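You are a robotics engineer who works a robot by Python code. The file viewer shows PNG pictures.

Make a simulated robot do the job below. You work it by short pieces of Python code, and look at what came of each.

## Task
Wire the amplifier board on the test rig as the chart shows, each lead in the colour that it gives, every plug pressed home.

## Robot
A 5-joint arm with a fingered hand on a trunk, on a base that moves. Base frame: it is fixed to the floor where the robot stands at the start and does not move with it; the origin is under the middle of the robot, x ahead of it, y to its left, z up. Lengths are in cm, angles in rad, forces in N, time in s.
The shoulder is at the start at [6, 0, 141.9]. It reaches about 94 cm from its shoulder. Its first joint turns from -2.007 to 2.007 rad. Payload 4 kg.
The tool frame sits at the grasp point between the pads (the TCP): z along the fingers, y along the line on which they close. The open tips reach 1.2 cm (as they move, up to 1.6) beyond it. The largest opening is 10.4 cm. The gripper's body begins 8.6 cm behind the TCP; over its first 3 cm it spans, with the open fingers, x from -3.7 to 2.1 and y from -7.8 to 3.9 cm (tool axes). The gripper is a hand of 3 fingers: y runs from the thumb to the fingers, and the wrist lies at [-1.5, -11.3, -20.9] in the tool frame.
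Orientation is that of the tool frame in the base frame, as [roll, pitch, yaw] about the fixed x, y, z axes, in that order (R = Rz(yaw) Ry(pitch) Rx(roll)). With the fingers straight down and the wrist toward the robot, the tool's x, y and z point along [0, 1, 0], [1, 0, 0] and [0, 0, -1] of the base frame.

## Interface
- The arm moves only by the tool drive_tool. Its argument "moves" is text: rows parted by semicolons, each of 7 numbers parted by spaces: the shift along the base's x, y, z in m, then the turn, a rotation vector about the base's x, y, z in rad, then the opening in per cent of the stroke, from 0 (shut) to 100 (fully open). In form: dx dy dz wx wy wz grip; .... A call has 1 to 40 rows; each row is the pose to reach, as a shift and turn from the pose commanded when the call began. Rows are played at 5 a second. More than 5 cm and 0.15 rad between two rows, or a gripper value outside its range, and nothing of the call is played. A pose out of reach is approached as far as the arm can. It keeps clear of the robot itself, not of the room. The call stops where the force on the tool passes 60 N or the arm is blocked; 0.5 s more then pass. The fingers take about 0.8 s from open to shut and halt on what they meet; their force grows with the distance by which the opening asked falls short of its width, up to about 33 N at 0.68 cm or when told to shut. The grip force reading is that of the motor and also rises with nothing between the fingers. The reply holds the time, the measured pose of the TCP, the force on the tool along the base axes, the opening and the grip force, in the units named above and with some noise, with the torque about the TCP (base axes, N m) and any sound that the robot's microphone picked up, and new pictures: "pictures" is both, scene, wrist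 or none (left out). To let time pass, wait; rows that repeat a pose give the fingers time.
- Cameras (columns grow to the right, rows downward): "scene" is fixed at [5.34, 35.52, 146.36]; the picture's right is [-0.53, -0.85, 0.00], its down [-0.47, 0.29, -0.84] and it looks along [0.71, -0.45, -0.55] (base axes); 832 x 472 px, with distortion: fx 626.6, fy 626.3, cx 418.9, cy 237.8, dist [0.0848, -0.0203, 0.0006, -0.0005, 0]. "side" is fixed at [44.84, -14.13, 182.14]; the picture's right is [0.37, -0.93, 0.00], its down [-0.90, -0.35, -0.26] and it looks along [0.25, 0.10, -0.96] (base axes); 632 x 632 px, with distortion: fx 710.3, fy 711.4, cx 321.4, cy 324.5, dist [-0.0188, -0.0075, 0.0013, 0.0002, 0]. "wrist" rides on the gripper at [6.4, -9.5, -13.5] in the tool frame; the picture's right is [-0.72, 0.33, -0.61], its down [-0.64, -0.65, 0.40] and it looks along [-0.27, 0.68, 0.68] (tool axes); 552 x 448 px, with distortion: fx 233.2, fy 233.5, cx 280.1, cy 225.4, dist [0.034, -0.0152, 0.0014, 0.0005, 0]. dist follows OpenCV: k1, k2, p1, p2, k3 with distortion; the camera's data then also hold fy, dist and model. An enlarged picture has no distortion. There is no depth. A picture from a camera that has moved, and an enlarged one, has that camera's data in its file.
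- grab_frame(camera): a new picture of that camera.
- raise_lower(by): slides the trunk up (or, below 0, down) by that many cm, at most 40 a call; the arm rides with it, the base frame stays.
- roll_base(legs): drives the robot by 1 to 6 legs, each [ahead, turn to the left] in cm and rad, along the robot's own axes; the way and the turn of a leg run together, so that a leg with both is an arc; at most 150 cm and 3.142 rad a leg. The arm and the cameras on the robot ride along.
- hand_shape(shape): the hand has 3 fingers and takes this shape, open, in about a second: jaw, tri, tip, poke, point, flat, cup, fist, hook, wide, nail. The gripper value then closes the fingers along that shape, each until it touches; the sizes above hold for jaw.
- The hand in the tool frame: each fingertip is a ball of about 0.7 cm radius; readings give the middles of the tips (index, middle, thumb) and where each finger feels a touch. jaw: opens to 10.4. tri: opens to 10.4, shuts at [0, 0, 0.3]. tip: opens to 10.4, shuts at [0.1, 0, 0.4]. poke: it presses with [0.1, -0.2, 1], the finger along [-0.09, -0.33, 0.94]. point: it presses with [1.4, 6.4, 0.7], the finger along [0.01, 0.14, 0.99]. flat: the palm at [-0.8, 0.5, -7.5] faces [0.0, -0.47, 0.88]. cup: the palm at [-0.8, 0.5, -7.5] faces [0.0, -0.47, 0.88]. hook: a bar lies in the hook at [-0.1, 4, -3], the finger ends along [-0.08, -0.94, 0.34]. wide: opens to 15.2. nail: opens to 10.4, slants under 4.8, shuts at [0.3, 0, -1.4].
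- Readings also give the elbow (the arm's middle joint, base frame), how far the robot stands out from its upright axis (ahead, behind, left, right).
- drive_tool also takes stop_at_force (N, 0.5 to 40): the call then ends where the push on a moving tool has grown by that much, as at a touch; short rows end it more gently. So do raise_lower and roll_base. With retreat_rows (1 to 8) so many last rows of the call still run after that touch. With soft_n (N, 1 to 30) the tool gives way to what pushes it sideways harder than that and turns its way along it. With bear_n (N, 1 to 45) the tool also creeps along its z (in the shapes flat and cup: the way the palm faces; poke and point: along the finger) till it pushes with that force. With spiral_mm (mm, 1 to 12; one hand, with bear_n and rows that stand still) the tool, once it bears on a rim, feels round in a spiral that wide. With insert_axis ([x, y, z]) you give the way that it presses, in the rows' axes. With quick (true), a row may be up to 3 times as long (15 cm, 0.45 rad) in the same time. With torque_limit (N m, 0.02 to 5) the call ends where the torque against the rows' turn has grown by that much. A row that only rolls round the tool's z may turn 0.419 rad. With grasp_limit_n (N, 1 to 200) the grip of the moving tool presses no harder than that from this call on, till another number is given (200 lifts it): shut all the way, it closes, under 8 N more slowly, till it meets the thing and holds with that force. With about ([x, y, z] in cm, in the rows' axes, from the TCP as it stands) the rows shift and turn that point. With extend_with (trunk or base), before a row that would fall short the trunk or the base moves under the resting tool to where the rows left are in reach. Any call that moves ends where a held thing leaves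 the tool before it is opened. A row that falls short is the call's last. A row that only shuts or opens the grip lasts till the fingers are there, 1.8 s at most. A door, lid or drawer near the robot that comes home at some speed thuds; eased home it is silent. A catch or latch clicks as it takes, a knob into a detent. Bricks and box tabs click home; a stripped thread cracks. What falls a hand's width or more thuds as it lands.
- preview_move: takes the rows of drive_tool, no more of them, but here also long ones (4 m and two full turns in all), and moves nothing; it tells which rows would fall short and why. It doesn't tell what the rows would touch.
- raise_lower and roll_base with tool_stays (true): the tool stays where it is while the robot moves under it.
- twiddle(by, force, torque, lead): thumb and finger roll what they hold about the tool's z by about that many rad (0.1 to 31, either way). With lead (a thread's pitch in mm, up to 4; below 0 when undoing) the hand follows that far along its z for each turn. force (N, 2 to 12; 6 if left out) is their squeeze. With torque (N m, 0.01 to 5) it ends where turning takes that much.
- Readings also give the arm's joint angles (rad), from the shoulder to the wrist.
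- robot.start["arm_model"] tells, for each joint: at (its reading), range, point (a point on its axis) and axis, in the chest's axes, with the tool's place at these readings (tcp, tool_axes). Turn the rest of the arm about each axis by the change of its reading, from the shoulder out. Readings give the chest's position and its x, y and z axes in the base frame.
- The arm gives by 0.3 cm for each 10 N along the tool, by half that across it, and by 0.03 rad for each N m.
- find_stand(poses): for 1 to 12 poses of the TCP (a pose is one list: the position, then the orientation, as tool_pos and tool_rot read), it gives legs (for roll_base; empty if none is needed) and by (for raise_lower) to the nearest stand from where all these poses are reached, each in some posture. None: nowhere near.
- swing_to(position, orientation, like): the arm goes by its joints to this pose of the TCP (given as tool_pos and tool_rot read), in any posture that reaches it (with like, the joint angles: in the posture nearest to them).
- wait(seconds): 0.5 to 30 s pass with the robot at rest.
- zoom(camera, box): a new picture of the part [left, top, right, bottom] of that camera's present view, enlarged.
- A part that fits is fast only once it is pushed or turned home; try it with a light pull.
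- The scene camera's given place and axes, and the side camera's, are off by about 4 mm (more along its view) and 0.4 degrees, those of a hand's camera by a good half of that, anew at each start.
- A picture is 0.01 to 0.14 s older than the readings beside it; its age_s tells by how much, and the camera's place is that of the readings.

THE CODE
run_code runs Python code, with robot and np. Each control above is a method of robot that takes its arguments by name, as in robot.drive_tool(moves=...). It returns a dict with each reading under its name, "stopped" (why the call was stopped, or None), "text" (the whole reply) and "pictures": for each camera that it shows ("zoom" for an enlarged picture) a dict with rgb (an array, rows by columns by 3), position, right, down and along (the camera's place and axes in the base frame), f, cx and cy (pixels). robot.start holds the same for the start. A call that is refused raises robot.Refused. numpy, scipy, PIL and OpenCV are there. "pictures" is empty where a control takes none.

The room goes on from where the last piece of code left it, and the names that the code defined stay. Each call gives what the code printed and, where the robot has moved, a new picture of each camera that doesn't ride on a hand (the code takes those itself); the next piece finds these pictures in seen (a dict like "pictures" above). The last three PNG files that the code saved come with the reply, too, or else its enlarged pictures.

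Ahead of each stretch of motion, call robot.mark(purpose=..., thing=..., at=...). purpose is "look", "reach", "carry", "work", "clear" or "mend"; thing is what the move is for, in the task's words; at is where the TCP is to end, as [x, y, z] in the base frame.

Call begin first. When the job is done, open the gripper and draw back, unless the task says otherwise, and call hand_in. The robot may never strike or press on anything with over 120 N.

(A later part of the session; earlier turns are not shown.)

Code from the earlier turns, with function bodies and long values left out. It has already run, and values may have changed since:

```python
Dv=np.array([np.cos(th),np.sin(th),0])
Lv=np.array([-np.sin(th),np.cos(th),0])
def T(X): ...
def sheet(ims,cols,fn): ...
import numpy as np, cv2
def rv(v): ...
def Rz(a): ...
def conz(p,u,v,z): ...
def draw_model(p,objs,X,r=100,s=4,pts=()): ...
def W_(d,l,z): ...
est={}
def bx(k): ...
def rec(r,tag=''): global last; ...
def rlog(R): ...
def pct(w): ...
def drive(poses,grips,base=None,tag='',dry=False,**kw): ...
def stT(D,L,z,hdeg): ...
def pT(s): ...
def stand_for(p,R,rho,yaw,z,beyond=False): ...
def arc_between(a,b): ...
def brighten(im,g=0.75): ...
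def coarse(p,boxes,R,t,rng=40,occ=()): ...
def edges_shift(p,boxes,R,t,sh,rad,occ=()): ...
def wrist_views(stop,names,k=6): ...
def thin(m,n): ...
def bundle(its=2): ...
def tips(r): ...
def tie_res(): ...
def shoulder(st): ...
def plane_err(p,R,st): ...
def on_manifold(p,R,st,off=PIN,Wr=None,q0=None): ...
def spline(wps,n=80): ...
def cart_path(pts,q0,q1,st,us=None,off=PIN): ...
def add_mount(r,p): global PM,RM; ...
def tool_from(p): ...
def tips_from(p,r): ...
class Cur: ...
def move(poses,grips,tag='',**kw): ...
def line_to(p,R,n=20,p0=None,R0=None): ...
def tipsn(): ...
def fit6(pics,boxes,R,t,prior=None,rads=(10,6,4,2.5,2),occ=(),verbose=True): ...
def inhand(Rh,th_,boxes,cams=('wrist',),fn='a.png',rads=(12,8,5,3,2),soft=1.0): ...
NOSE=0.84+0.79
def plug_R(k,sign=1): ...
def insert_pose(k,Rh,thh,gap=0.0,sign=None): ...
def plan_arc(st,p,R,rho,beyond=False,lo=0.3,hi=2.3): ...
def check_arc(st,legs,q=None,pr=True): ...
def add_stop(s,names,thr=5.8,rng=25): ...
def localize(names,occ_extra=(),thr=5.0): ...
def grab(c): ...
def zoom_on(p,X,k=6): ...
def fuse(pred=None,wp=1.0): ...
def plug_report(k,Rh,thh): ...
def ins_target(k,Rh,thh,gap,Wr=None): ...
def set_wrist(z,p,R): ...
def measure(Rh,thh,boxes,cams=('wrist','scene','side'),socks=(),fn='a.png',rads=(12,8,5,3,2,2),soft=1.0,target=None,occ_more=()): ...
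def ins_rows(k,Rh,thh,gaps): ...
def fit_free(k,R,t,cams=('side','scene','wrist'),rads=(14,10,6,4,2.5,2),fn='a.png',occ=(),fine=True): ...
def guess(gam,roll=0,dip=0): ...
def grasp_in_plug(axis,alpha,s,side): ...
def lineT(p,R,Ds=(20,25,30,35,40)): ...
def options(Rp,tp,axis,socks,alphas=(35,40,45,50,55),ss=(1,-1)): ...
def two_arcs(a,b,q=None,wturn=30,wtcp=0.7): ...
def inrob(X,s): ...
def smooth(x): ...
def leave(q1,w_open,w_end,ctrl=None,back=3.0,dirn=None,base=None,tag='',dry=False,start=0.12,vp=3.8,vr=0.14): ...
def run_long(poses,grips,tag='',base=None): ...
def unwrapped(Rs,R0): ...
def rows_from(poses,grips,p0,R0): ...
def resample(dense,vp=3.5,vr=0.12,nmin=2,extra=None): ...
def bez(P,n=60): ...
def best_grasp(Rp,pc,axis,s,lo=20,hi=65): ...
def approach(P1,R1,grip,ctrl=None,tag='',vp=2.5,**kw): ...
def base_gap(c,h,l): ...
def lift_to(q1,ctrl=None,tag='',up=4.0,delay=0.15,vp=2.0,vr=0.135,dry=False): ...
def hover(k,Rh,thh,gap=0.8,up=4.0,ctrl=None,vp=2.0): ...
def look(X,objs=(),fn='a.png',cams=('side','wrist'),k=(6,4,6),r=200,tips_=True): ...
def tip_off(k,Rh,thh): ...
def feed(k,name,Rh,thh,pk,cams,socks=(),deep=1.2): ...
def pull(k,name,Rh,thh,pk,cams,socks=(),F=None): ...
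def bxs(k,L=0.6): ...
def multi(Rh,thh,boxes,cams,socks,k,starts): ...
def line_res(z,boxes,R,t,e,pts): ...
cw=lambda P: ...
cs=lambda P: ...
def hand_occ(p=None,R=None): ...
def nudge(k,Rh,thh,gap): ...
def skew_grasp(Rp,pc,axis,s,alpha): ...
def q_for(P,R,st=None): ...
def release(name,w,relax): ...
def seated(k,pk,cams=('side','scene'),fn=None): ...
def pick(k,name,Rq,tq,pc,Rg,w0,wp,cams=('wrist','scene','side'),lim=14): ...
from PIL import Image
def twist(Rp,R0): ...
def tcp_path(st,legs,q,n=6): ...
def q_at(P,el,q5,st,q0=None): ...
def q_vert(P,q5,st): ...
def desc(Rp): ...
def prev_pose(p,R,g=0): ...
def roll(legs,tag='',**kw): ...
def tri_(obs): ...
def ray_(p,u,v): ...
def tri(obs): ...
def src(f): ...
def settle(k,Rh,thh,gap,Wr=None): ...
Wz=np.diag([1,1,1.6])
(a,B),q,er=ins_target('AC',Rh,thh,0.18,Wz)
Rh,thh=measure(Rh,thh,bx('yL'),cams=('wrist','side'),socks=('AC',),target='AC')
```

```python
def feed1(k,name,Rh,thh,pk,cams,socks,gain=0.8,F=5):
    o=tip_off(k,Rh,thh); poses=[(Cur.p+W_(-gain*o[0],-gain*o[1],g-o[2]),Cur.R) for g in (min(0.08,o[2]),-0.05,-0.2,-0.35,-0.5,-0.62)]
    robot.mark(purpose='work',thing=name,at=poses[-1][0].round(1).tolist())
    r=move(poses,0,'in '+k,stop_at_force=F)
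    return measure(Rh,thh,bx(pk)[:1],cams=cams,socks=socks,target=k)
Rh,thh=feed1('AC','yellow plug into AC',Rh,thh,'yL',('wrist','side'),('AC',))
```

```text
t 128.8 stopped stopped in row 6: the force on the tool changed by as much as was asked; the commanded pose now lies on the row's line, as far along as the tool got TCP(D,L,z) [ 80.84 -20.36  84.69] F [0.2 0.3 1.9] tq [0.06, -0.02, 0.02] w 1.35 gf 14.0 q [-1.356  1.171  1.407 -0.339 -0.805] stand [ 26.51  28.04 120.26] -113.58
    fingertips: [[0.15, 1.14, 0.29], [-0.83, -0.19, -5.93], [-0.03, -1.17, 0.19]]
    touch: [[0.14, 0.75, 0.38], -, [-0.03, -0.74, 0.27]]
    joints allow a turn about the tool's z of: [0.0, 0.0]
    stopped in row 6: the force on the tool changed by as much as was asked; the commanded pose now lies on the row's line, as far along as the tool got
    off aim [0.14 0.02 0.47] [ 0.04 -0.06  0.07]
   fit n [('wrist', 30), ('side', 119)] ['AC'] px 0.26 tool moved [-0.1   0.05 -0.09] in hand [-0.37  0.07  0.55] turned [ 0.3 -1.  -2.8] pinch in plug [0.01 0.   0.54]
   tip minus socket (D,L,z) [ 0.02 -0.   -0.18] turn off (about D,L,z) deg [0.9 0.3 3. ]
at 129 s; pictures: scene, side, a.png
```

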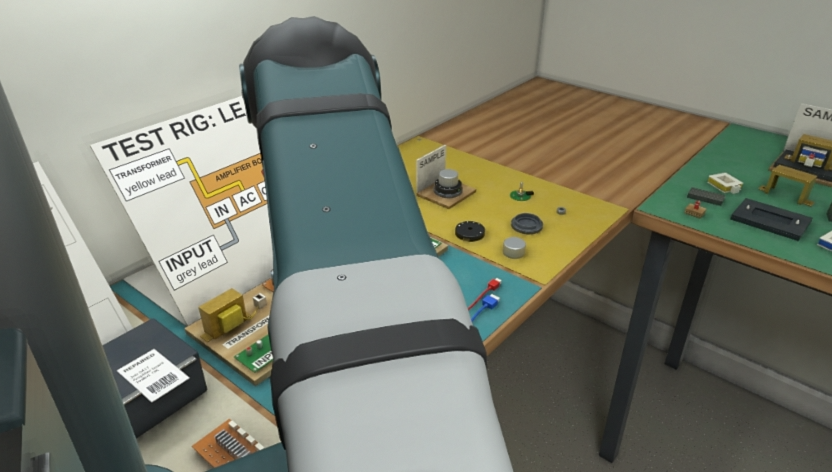

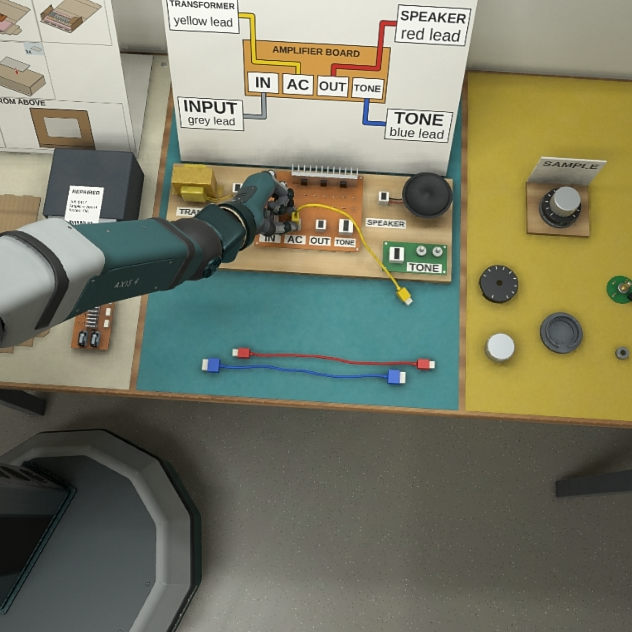

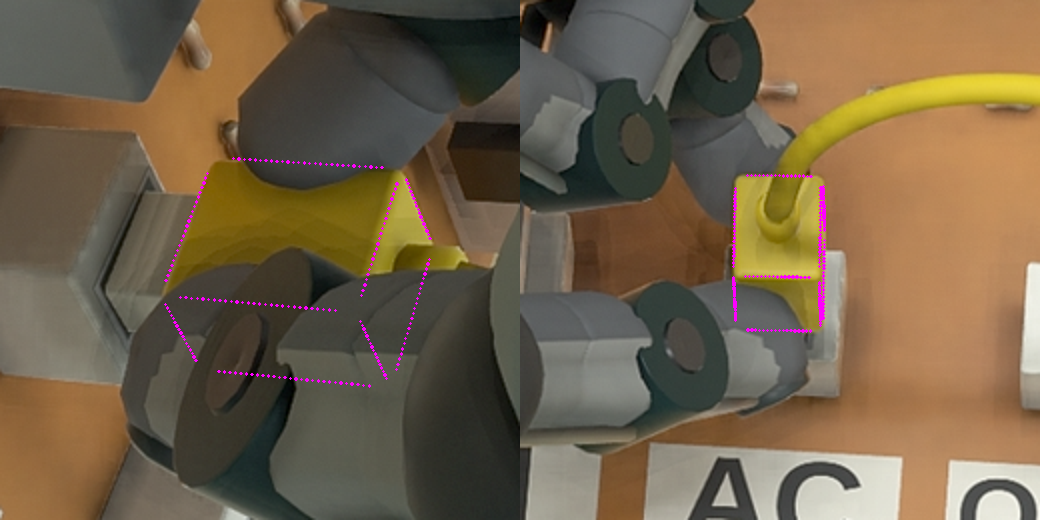

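```python
def press(k,name,Rh,thh,pk,cams,socks,d=1.2,F=16,lim=18,side=(0,0)):
    b=(Cur.p.copy(),Cur.R.copy()); xs=list(np.arange(0.2,d-0.05,0.2))+[d]*3
    robot.mark(purpose='work',thing=name,at=(b[0]-[0,0,0.6]).round(1).tolist())
    r=drive([(b[0]+W_(side[0]*min(1,x/0.4),side[1]*min(1,x/0.4),-x),b[1]) for x in xs],0,b,'press '+k,stop_at_force=F,grasp_limit_n=lim); fuse()
    return measure(Rh,thh,bx(pk)[:1],cams=cams,socks=socks,target=k)
Rh,thh=press('AC','yellow plug into AC',Rh,thh,'yL',('wrist','side'),('AC',))
```

```text
t 130.6 stopped None TCP(D,L,z) [ 80.97 -20.48  84.24] F [ 1.3  4.7 16.7] tq [0.02, 0.01, -0.12] w 1.19 gf 18.3 q [-1.354  1.187  1.4   -0.36  -0.803] stand [ 26.6   28.04 120.34] -113.54
    mean force: [-0.97, 4.46, 16.41]
    fingertips: [[0.4, 1.29, 0.32], [-0.89, -0.29, -5.82], [-0.19, -0.76, 0.09]]
    touch: [[0.31, 1.02, 0.32], -, [-0.06, -0.43, 0.23]]
    joints allow a turn about the tool's z of: [0.0, 0.0]
   fit n [('wrist', 23), ('side', 99)] ['AC'] px 0.25 tool moved [-0.12  0.02 -0.05] in hand [-0.27  0.27  0.56] turned [ 1.  -1.2  1.2] pinch in plug [-0.07 -0.05  0.51]
   tip minus socket (D,L,z) [ 0.28  0.01 -0.65] turn off (about D,L,z) deg [-0.6 -0.1  1.3]
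at 131 s; pictures: scene, side, a.png
```

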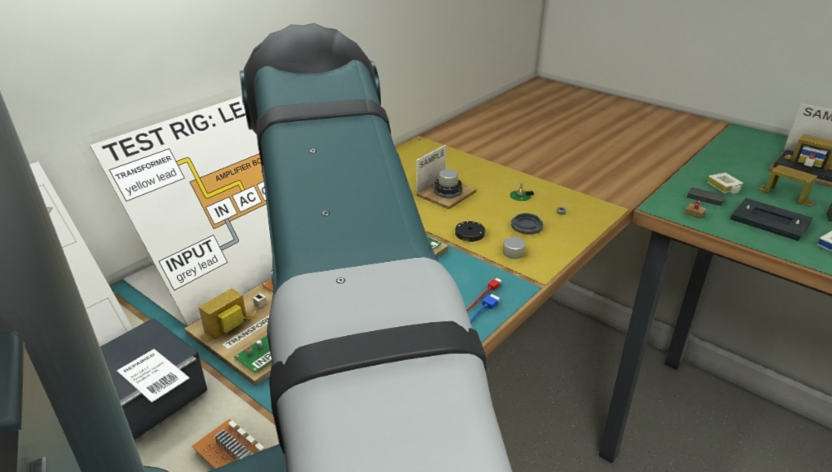

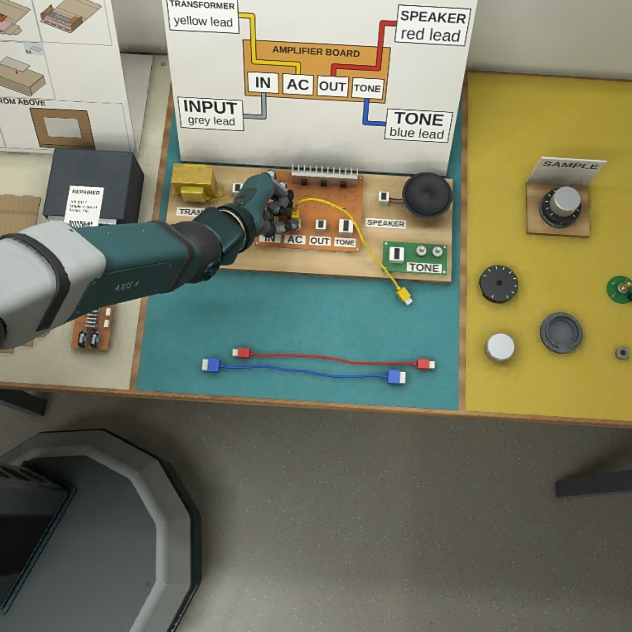

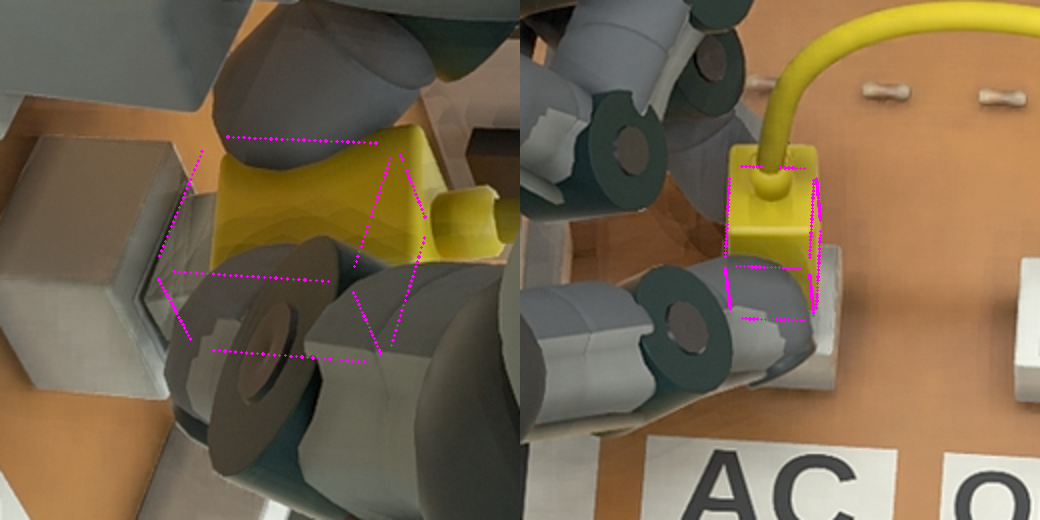

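```python
def pose_guess(k,tiltL=0,tiltD=0,yaw=0,depth=-0.18,Rh_=None):
    Rp=Cur.R@(Rh if Rh_ is None else Rh_); R0=plug_R(k)
    if R0[:,1]@Rp[:,1]<0: R0=R0@np.diag([1,-1,-1])
    Rp=rv(np.radians(tiltL)*Lv)@rv(np.radians(tiltD)*Dv)@Rz(np.radians(yaw))@R0
    t=est[k][:3]+[0,0,depth]-Rp[:,0]*NOSE
    return Cur.R.T@Rp,Cur.R.T@(t-Cur.p)
Rh0,thh0=Rh.copy(),thh.copy()
A,b=pose_guess('AC',17,0,0,-0.12)
A,b=measure(A,b,bx('yL')[:1],cams=('wrist','side'),socks=('AC',),target='AC',soft=3)
z=zoom_on(grab('wrist'),est['AC'][:3]+[0,0,0.5],6); Image.fromarray(brighten(z['rgb'])).resize((1104,896)).save('b.png')
```

```text
fit n [('wrist', 33), ('side', 122)] ['AC'] px 0.22 tool moved [-0.03  0.05  0.03] in hand [-0.47  0.4   0.37] turned [-5.1 -0.2  0.3] pinch in plug [0.21 0.01 0.58]
   tip minus socket (D,L,z) [ 0.   -0.01 -0.3 ] turn off (about D,L,z) deg [-0.8 12.7  2.5]
at 131 s; pictures: a.png, b.png
```

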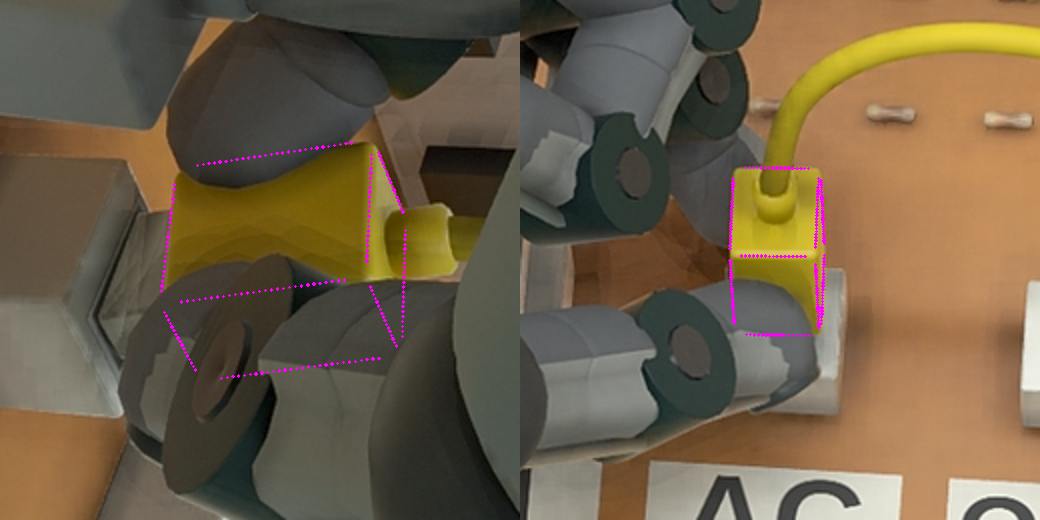

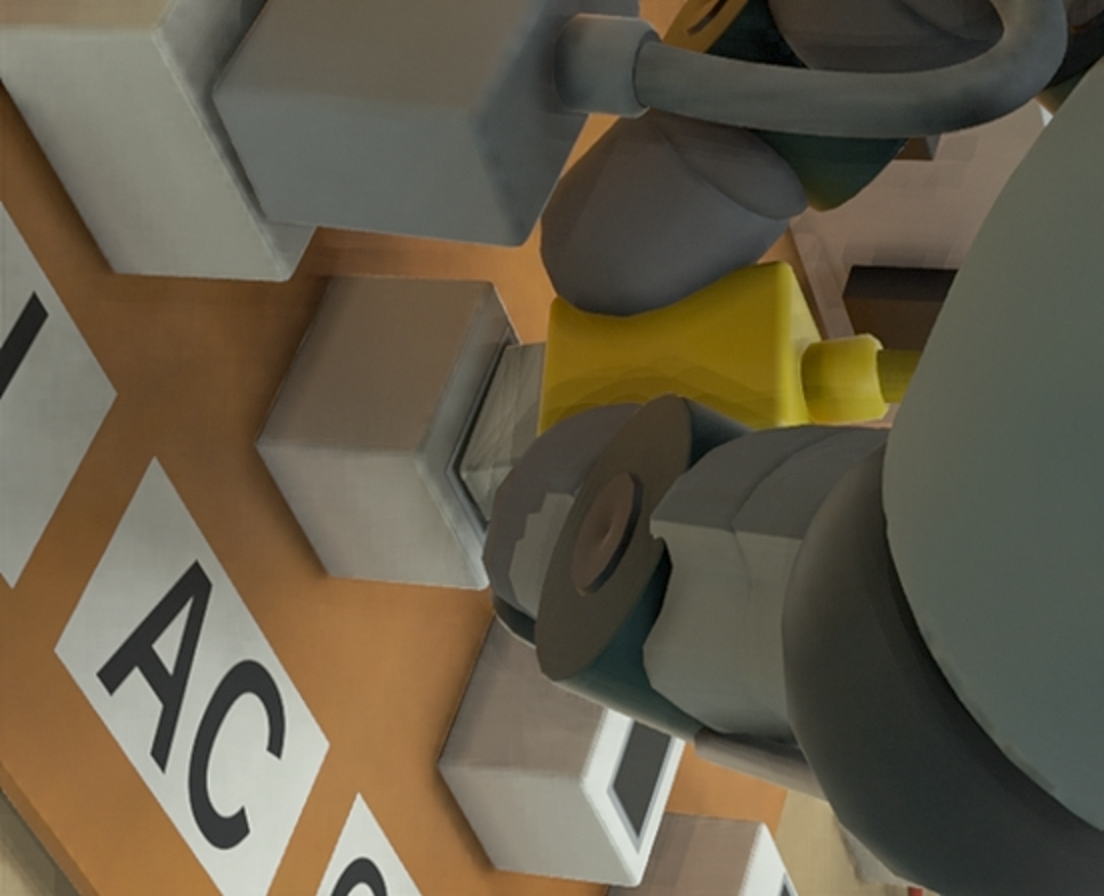

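```python
Rh,thh=A,b
def shift(dD,dL,dz,n=3,hold=2,tag='shift',**kw):
    b=(Cur.p.copy(),Cur.R.copy())
    r=drive([(b[0]+W_(dD,dL,dz)*u,b[1]) for u in list(np.arange(1,n+1)/n)+[1]*hold],0,b,tag,**kw); fuse(); return r
robot.mark(purpose='mend',thing='yellow plug into AC',at=(Cur.p+W_(-0.4,0,0.2)).round(1).tolist())
shift(-0.4,0,0.2)
A,b=pose_guess('AC',3,0,1,-0.35)
Rh,thh=measure(A,b,bx('yL')[:1],cams=('wrist','side'),socks=('AC',),target='AC',soft=3)
```

```text
t 132.0 stopped None TCP(D,L,z) [ 80.6  -20.01  83.93] F [0.9 5.7 6.6] tq [0.04, -0.03, 0.09] w 0.66 gf 15.6 q [-1.356  1.183  1.414 -0.363 -0.805] stand [ 26.48  28.12 120.23] -113.51
    mean force: [-0.06, 5.82, 7.73]
    fingertips: [[0.33, 0.87, 0.37], [-0.89, -0.3, -5.73], [-0.48, -0.46, 0.06]]
    touch: [[-0.04, 1.11, 0.82], -, [-0.43, -0.16, 0.13]]
    joints allow a turn about the tool's z of: [0.0, 0.0]
   fit n [('wrist', 23), ('side', 46)] ['AC'] px 0.29 tool moved [-0.01  0.07 -0.15] in hand [-0.31  0.33  0.23] turned [  1.6   6.6 -16.2] pinch in plug [ 0.17 -0.    0.21]
   tip minus socket (D,L,z) [-0.23  0.38 -0.63] turn off (about D,L,z) deg [ 5.7 13.5 13.9]
at 133 s; pictures: scene, side, a.png
```

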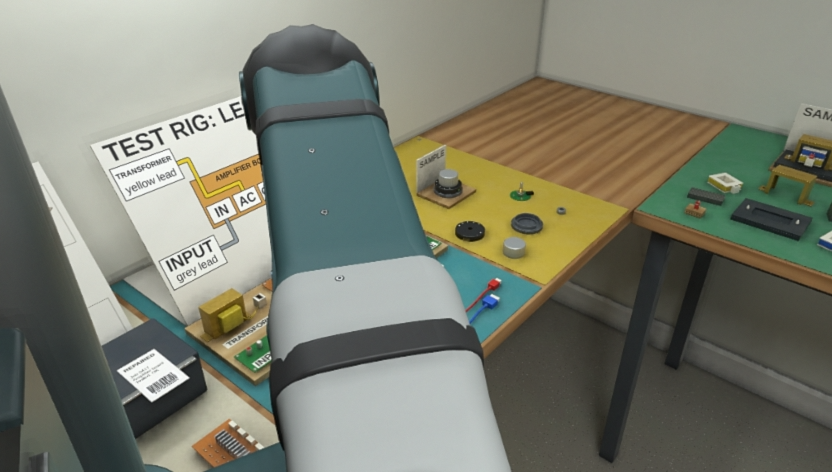

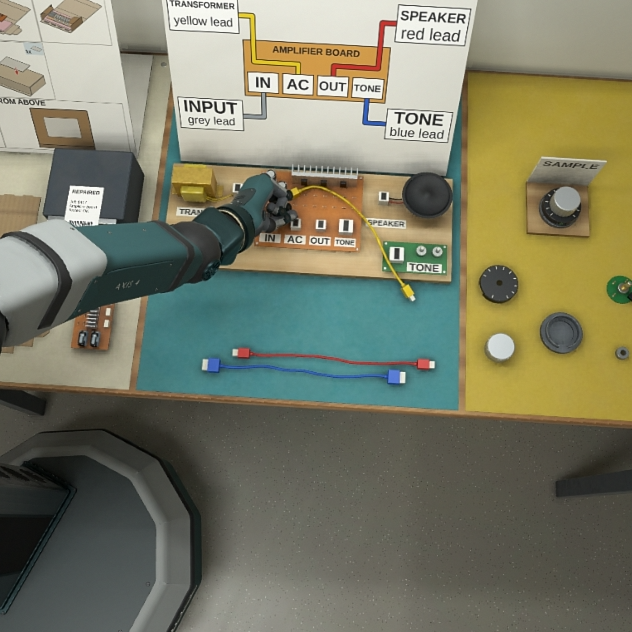

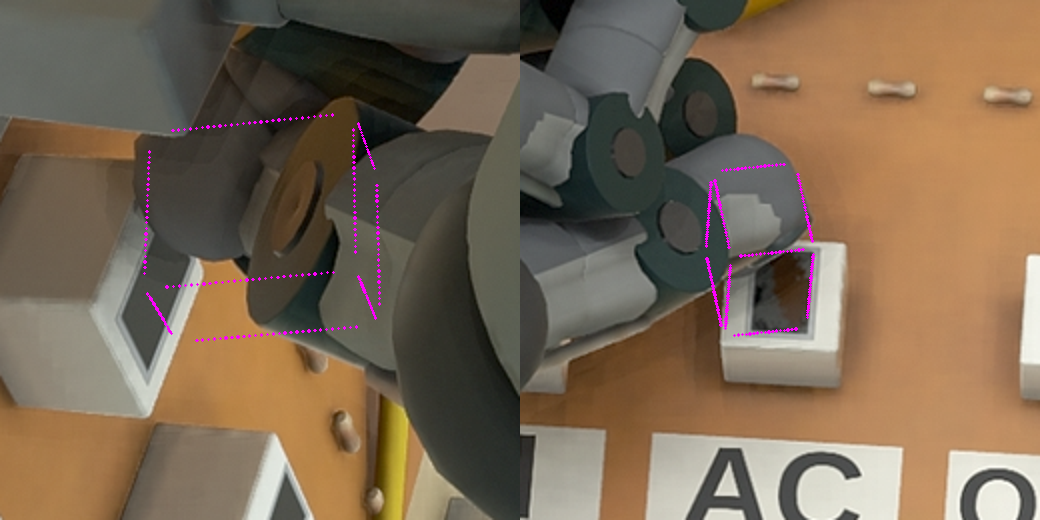

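```python
print(last['text'][:900])
S=grab('side')
z=zoom_on(S,W_(84,-21,82.5),5); Image.fromarray(z['rgb']).resize((1000,1000)).save('a.png')
Image.fromarray(brighten(grab('wrist')['rgb'])).resize((1104,896)).save('b.png')
z=zoom_on(S,W_(72,-35,82),4); Image.fromarray(z['rgb']).save('c.png')
```

```text
t: 132.0
tool_pos: [82.86, 5.5, 83.93]
tool_rot: [3.062, 0.606, 1.825]
force: [-0.9, 5.7, 6.6]
mean force: [-0.06, 5.82, 7.73]
torque: [0.04, -0.03, 0.09]
width: 0.66
gripper_force: 15.6
shape: tip
fingertips: [[0.33, 0.87, 0.37], [-0.89, -0.3, -5.73], [-0.48, -0.46, 0.06]]
touch: [[-0.04, 1.11, 0.82], -, [-0.43, -0.16, 0.13]]
joint angles: [-1.356, 1.183, 0.0, 1.414, 0.0, -0.363, -0.805]
elbow: [47.15, 18.38, 129.63]
joints allow a turn about the tool's z of: [0.0, 0.0]
trunk travel left (down, up): [-71.5, 27.5]
robot x, y, heading: [16.56, 34.45, -1.671]
stands out: [28.6, 28.6, 71.8, 32.6]
chest position: [16.72, 34.86, 120.3]
chest axes: [[-0.1011, -0.9949, 0.0008], [0.9949, -0.1011, 0.0005], [-0.0004, 0.0009, 1.0]]
at 133 s; pictures: a.png, b.png, c.png
```

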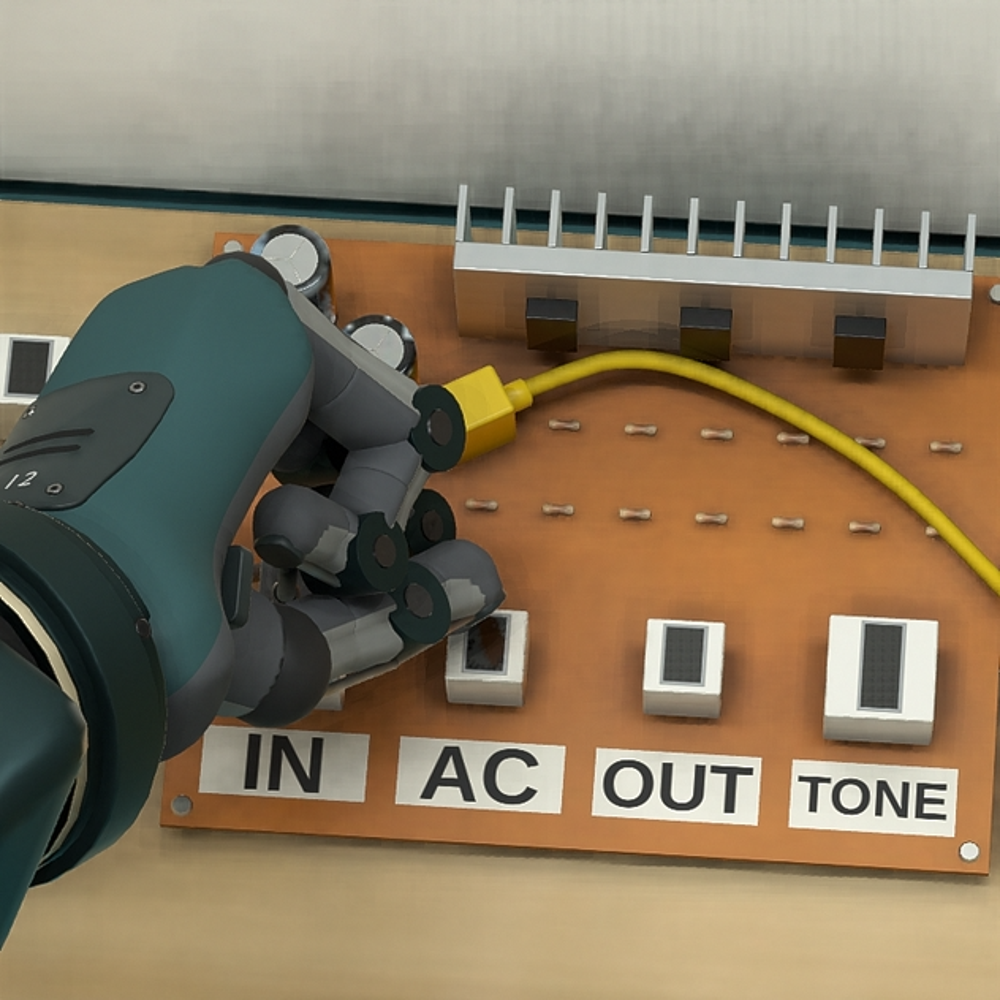

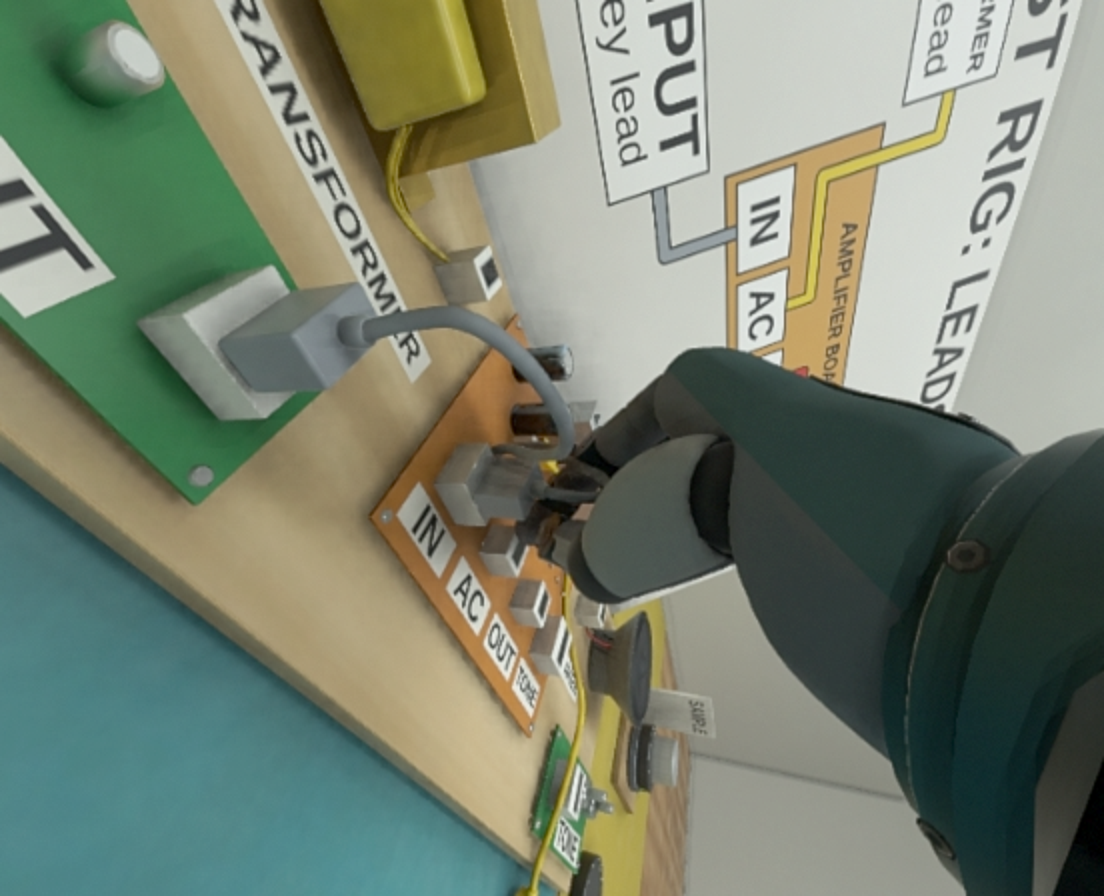

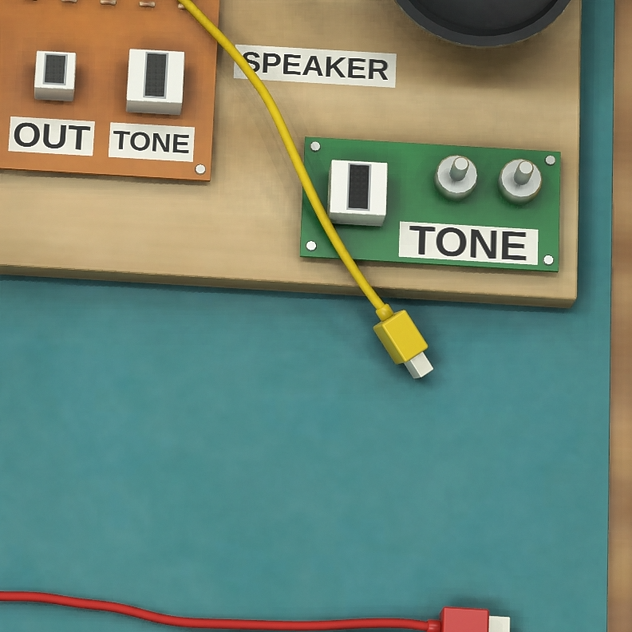

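```python
src(rec); src(pct)
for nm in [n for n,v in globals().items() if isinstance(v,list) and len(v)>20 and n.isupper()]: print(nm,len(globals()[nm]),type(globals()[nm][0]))
L_=[v for n,v in globals().items() if isinstance(v,list) and len(v)>20 and n in('LOG','REC','HIST')]
if L_:
    for e in L_[0]:
        tag,r=(e[0],e[1]) if isinstance(e,tuple) else (e.get('tag'),e)
        if isinstance(tag,dict): tag,r=r,tag
        F=r.get('mean force',r.get('force'))
        print(r.get('t'),tag,'F',T(np.array(F)).round(1),'w',r.get('width'),'gf',r.get('gripper_force'),r.get('fingertips',[0,0,0])[::2],r.get('heard',''))
```

```text
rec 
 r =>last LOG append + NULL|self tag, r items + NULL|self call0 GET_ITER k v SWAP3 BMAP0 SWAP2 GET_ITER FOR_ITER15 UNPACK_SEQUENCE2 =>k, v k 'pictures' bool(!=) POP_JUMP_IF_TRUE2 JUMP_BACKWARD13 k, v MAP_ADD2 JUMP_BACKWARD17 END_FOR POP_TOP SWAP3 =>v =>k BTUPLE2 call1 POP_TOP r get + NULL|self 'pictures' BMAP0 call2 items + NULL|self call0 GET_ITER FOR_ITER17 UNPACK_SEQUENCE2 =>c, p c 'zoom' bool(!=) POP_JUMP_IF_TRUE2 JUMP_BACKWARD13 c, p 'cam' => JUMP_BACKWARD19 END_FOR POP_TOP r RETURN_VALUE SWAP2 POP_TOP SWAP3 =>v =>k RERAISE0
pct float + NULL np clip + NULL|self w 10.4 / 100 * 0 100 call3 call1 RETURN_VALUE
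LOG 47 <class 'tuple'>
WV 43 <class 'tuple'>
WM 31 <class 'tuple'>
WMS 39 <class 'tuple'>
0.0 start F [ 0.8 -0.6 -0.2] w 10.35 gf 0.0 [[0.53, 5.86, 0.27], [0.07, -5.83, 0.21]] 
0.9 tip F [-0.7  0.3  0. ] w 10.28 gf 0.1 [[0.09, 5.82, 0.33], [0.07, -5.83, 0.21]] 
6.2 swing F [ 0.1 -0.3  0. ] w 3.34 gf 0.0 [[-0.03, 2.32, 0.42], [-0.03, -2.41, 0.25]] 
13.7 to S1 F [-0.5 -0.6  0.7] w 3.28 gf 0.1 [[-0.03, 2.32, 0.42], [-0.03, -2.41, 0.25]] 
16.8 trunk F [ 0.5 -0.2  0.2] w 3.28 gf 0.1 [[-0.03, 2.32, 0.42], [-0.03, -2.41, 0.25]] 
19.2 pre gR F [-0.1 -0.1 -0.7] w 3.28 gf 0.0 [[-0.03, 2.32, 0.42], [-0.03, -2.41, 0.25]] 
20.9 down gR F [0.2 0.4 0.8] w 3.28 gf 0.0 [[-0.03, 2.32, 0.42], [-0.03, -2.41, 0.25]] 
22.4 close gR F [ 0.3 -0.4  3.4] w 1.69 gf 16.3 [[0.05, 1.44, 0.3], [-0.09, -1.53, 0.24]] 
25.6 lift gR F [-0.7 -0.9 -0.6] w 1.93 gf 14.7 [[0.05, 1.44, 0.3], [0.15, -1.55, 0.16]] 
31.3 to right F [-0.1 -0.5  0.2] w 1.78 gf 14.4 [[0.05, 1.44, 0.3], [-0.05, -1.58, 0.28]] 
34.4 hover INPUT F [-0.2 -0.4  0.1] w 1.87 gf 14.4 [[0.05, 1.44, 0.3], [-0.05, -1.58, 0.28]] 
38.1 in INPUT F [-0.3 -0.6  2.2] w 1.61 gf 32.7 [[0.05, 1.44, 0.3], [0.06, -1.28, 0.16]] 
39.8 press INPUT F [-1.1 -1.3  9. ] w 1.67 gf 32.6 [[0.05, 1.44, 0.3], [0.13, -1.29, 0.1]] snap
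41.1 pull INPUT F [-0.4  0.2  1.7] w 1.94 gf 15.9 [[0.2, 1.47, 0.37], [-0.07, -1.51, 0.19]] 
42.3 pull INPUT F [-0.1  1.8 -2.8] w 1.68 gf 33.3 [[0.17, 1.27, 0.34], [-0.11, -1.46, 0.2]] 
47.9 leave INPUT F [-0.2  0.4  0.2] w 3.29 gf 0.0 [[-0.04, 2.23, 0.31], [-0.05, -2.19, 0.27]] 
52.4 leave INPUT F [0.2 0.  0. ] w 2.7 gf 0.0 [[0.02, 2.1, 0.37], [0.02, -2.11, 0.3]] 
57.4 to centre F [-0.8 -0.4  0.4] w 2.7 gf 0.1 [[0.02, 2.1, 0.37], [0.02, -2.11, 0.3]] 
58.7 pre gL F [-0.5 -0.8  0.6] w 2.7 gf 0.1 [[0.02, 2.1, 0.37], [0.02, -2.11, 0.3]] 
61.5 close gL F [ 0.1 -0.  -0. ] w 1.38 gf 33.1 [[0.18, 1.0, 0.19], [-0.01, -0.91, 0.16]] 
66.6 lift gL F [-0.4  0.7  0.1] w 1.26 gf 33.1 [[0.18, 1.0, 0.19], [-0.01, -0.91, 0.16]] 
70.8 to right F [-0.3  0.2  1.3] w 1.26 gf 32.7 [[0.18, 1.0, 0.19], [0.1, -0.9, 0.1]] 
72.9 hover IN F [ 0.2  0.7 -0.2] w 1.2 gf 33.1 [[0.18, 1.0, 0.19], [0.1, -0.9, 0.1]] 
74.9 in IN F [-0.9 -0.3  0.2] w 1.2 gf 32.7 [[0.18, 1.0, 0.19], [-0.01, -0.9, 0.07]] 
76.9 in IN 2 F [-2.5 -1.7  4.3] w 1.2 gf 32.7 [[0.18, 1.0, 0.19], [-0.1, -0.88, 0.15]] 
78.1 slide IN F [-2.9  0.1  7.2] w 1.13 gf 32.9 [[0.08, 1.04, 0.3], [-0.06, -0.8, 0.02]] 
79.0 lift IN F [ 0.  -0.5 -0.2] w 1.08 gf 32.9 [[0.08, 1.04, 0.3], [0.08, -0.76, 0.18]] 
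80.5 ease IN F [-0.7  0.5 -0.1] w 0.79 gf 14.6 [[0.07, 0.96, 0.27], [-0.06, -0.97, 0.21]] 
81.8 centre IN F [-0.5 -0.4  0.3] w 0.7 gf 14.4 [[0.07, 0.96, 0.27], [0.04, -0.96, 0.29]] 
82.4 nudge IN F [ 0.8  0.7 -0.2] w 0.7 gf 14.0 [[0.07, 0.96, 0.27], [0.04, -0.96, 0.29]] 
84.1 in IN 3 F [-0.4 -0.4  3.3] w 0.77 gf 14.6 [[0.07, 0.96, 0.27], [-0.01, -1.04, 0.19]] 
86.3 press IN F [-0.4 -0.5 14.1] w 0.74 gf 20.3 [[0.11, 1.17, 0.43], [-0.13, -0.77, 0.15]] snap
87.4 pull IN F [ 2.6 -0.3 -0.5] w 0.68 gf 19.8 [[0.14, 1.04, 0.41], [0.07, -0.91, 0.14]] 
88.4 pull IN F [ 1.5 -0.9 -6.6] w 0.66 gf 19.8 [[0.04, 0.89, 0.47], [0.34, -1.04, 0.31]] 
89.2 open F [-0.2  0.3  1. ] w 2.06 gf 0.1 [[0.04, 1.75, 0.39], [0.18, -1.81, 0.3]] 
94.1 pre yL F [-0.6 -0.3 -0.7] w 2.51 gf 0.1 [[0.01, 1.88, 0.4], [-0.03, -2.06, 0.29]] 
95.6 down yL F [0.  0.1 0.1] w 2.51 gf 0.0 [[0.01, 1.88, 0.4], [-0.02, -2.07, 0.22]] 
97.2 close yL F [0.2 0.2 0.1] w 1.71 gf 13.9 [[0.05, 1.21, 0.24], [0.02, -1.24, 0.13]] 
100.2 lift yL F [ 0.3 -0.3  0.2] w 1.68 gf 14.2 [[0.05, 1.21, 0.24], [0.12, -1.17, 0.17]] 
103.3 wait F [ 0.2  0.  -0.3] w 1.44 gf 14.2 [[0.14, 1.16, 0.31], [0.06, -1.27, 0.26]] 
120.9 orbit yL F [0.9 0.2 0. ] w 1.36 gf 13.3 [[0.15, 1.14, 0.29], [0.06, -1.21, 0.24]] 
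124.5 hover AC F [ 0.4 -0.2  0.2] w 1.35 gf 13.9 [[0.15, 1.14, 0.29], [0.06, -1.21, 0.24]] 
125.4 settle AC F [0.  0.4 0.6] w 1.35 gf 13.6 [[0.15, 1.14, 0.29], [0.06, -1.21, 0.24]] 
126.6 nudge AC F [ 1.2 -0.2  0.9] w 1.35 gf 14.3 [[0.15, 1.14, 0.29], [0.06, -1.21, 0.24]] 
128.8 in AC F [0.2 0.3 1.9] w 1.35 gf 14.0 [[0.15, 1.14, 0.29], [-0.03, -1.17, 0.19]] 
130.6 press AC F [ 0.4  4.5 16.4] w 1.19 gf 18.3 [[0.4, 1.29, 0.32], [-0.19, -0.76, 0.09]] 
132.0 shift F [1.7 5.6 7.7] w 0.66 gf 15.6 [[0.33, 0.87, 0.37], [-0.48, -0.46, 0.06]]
at 133 s; pictures: none, as the robot has not moved
```

```python
import itertools
def corners(k,R,t):
    out=[]
    for b in bx(k):
        c,h=np.array(b[0]),np.array(b[1])
        out+=[t+R@(c+h*np.array(s)) for s in itertools.product((1,-1),repeat=3)]
    return np.array(out)
print(bx('yR'))
def on_mat(k,R,t,S,z0=80.07):
    o=np.array(S['position'],float); d=(t-o)/np.linalg.norm(t-o); return t+d*(z0-corners(k,R,t)[:,2].min())/d[2]
S=grab('side'); t0=conz(S,408,292,80.9); z=zoom_on(S,t0,6)
ims=[];fits=[]
for dip,rl in ((0,0),(15,0),(25,0),(15,25),(15,-25)):
    R,t=guess(-149,rl,dip),t0.copy()
    for rads in ((14,10,6),(4,2.5,2)):
        R,t=fit6([z],bx('yR'),R,t,None,rads,[],False); t=on_mat('yR',R,t,S)
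    a=T(R[:,0]); print(T(t).round(2),'bearing %.1f dip %.1f'%(np.degrees(np.arctan2(a[1],a[0])),-np.degrees(np.arcsin(a[2]))),T(R[:,1]).round(2))
    ims.append(draw_model(z,[(bx('yR'),R,t)],t,75,4)); fits.append((R,t))
sheet(ims,3,'a.png')
```

```text
[(array([0., 0., 0.]), array([0.841, 0.691, 0.539]), 0.08, 'body'), (array([1.235, 0.   , 0.   ]), array([0.394, 0.488, 0.278]), 0.0, 'nose')]
[ 71.65 -38.23  80.94] bearing -145.2 dip 12.3 [ 0.5  -0.82  0.26]
[ 71.65 -38.25  80.93] bearing -143.1 dip 12.2 [ 0.53 -0.81  0.26]
[ 71.65 -38.25  80.94] bearing -143.0 dip 12.4 [ 0.53 -0.8   0.26]
[ 71.65 -38.24  80.94] bearing -143.6 dip 12.2 [ 0.53 -0.81  0.26]
[ 71.62 -38.23  81.09] bearing -143.4 dip 11.4 [ 0.44 -0.31 -0.84]
at 133 s; pictures: a.png
```

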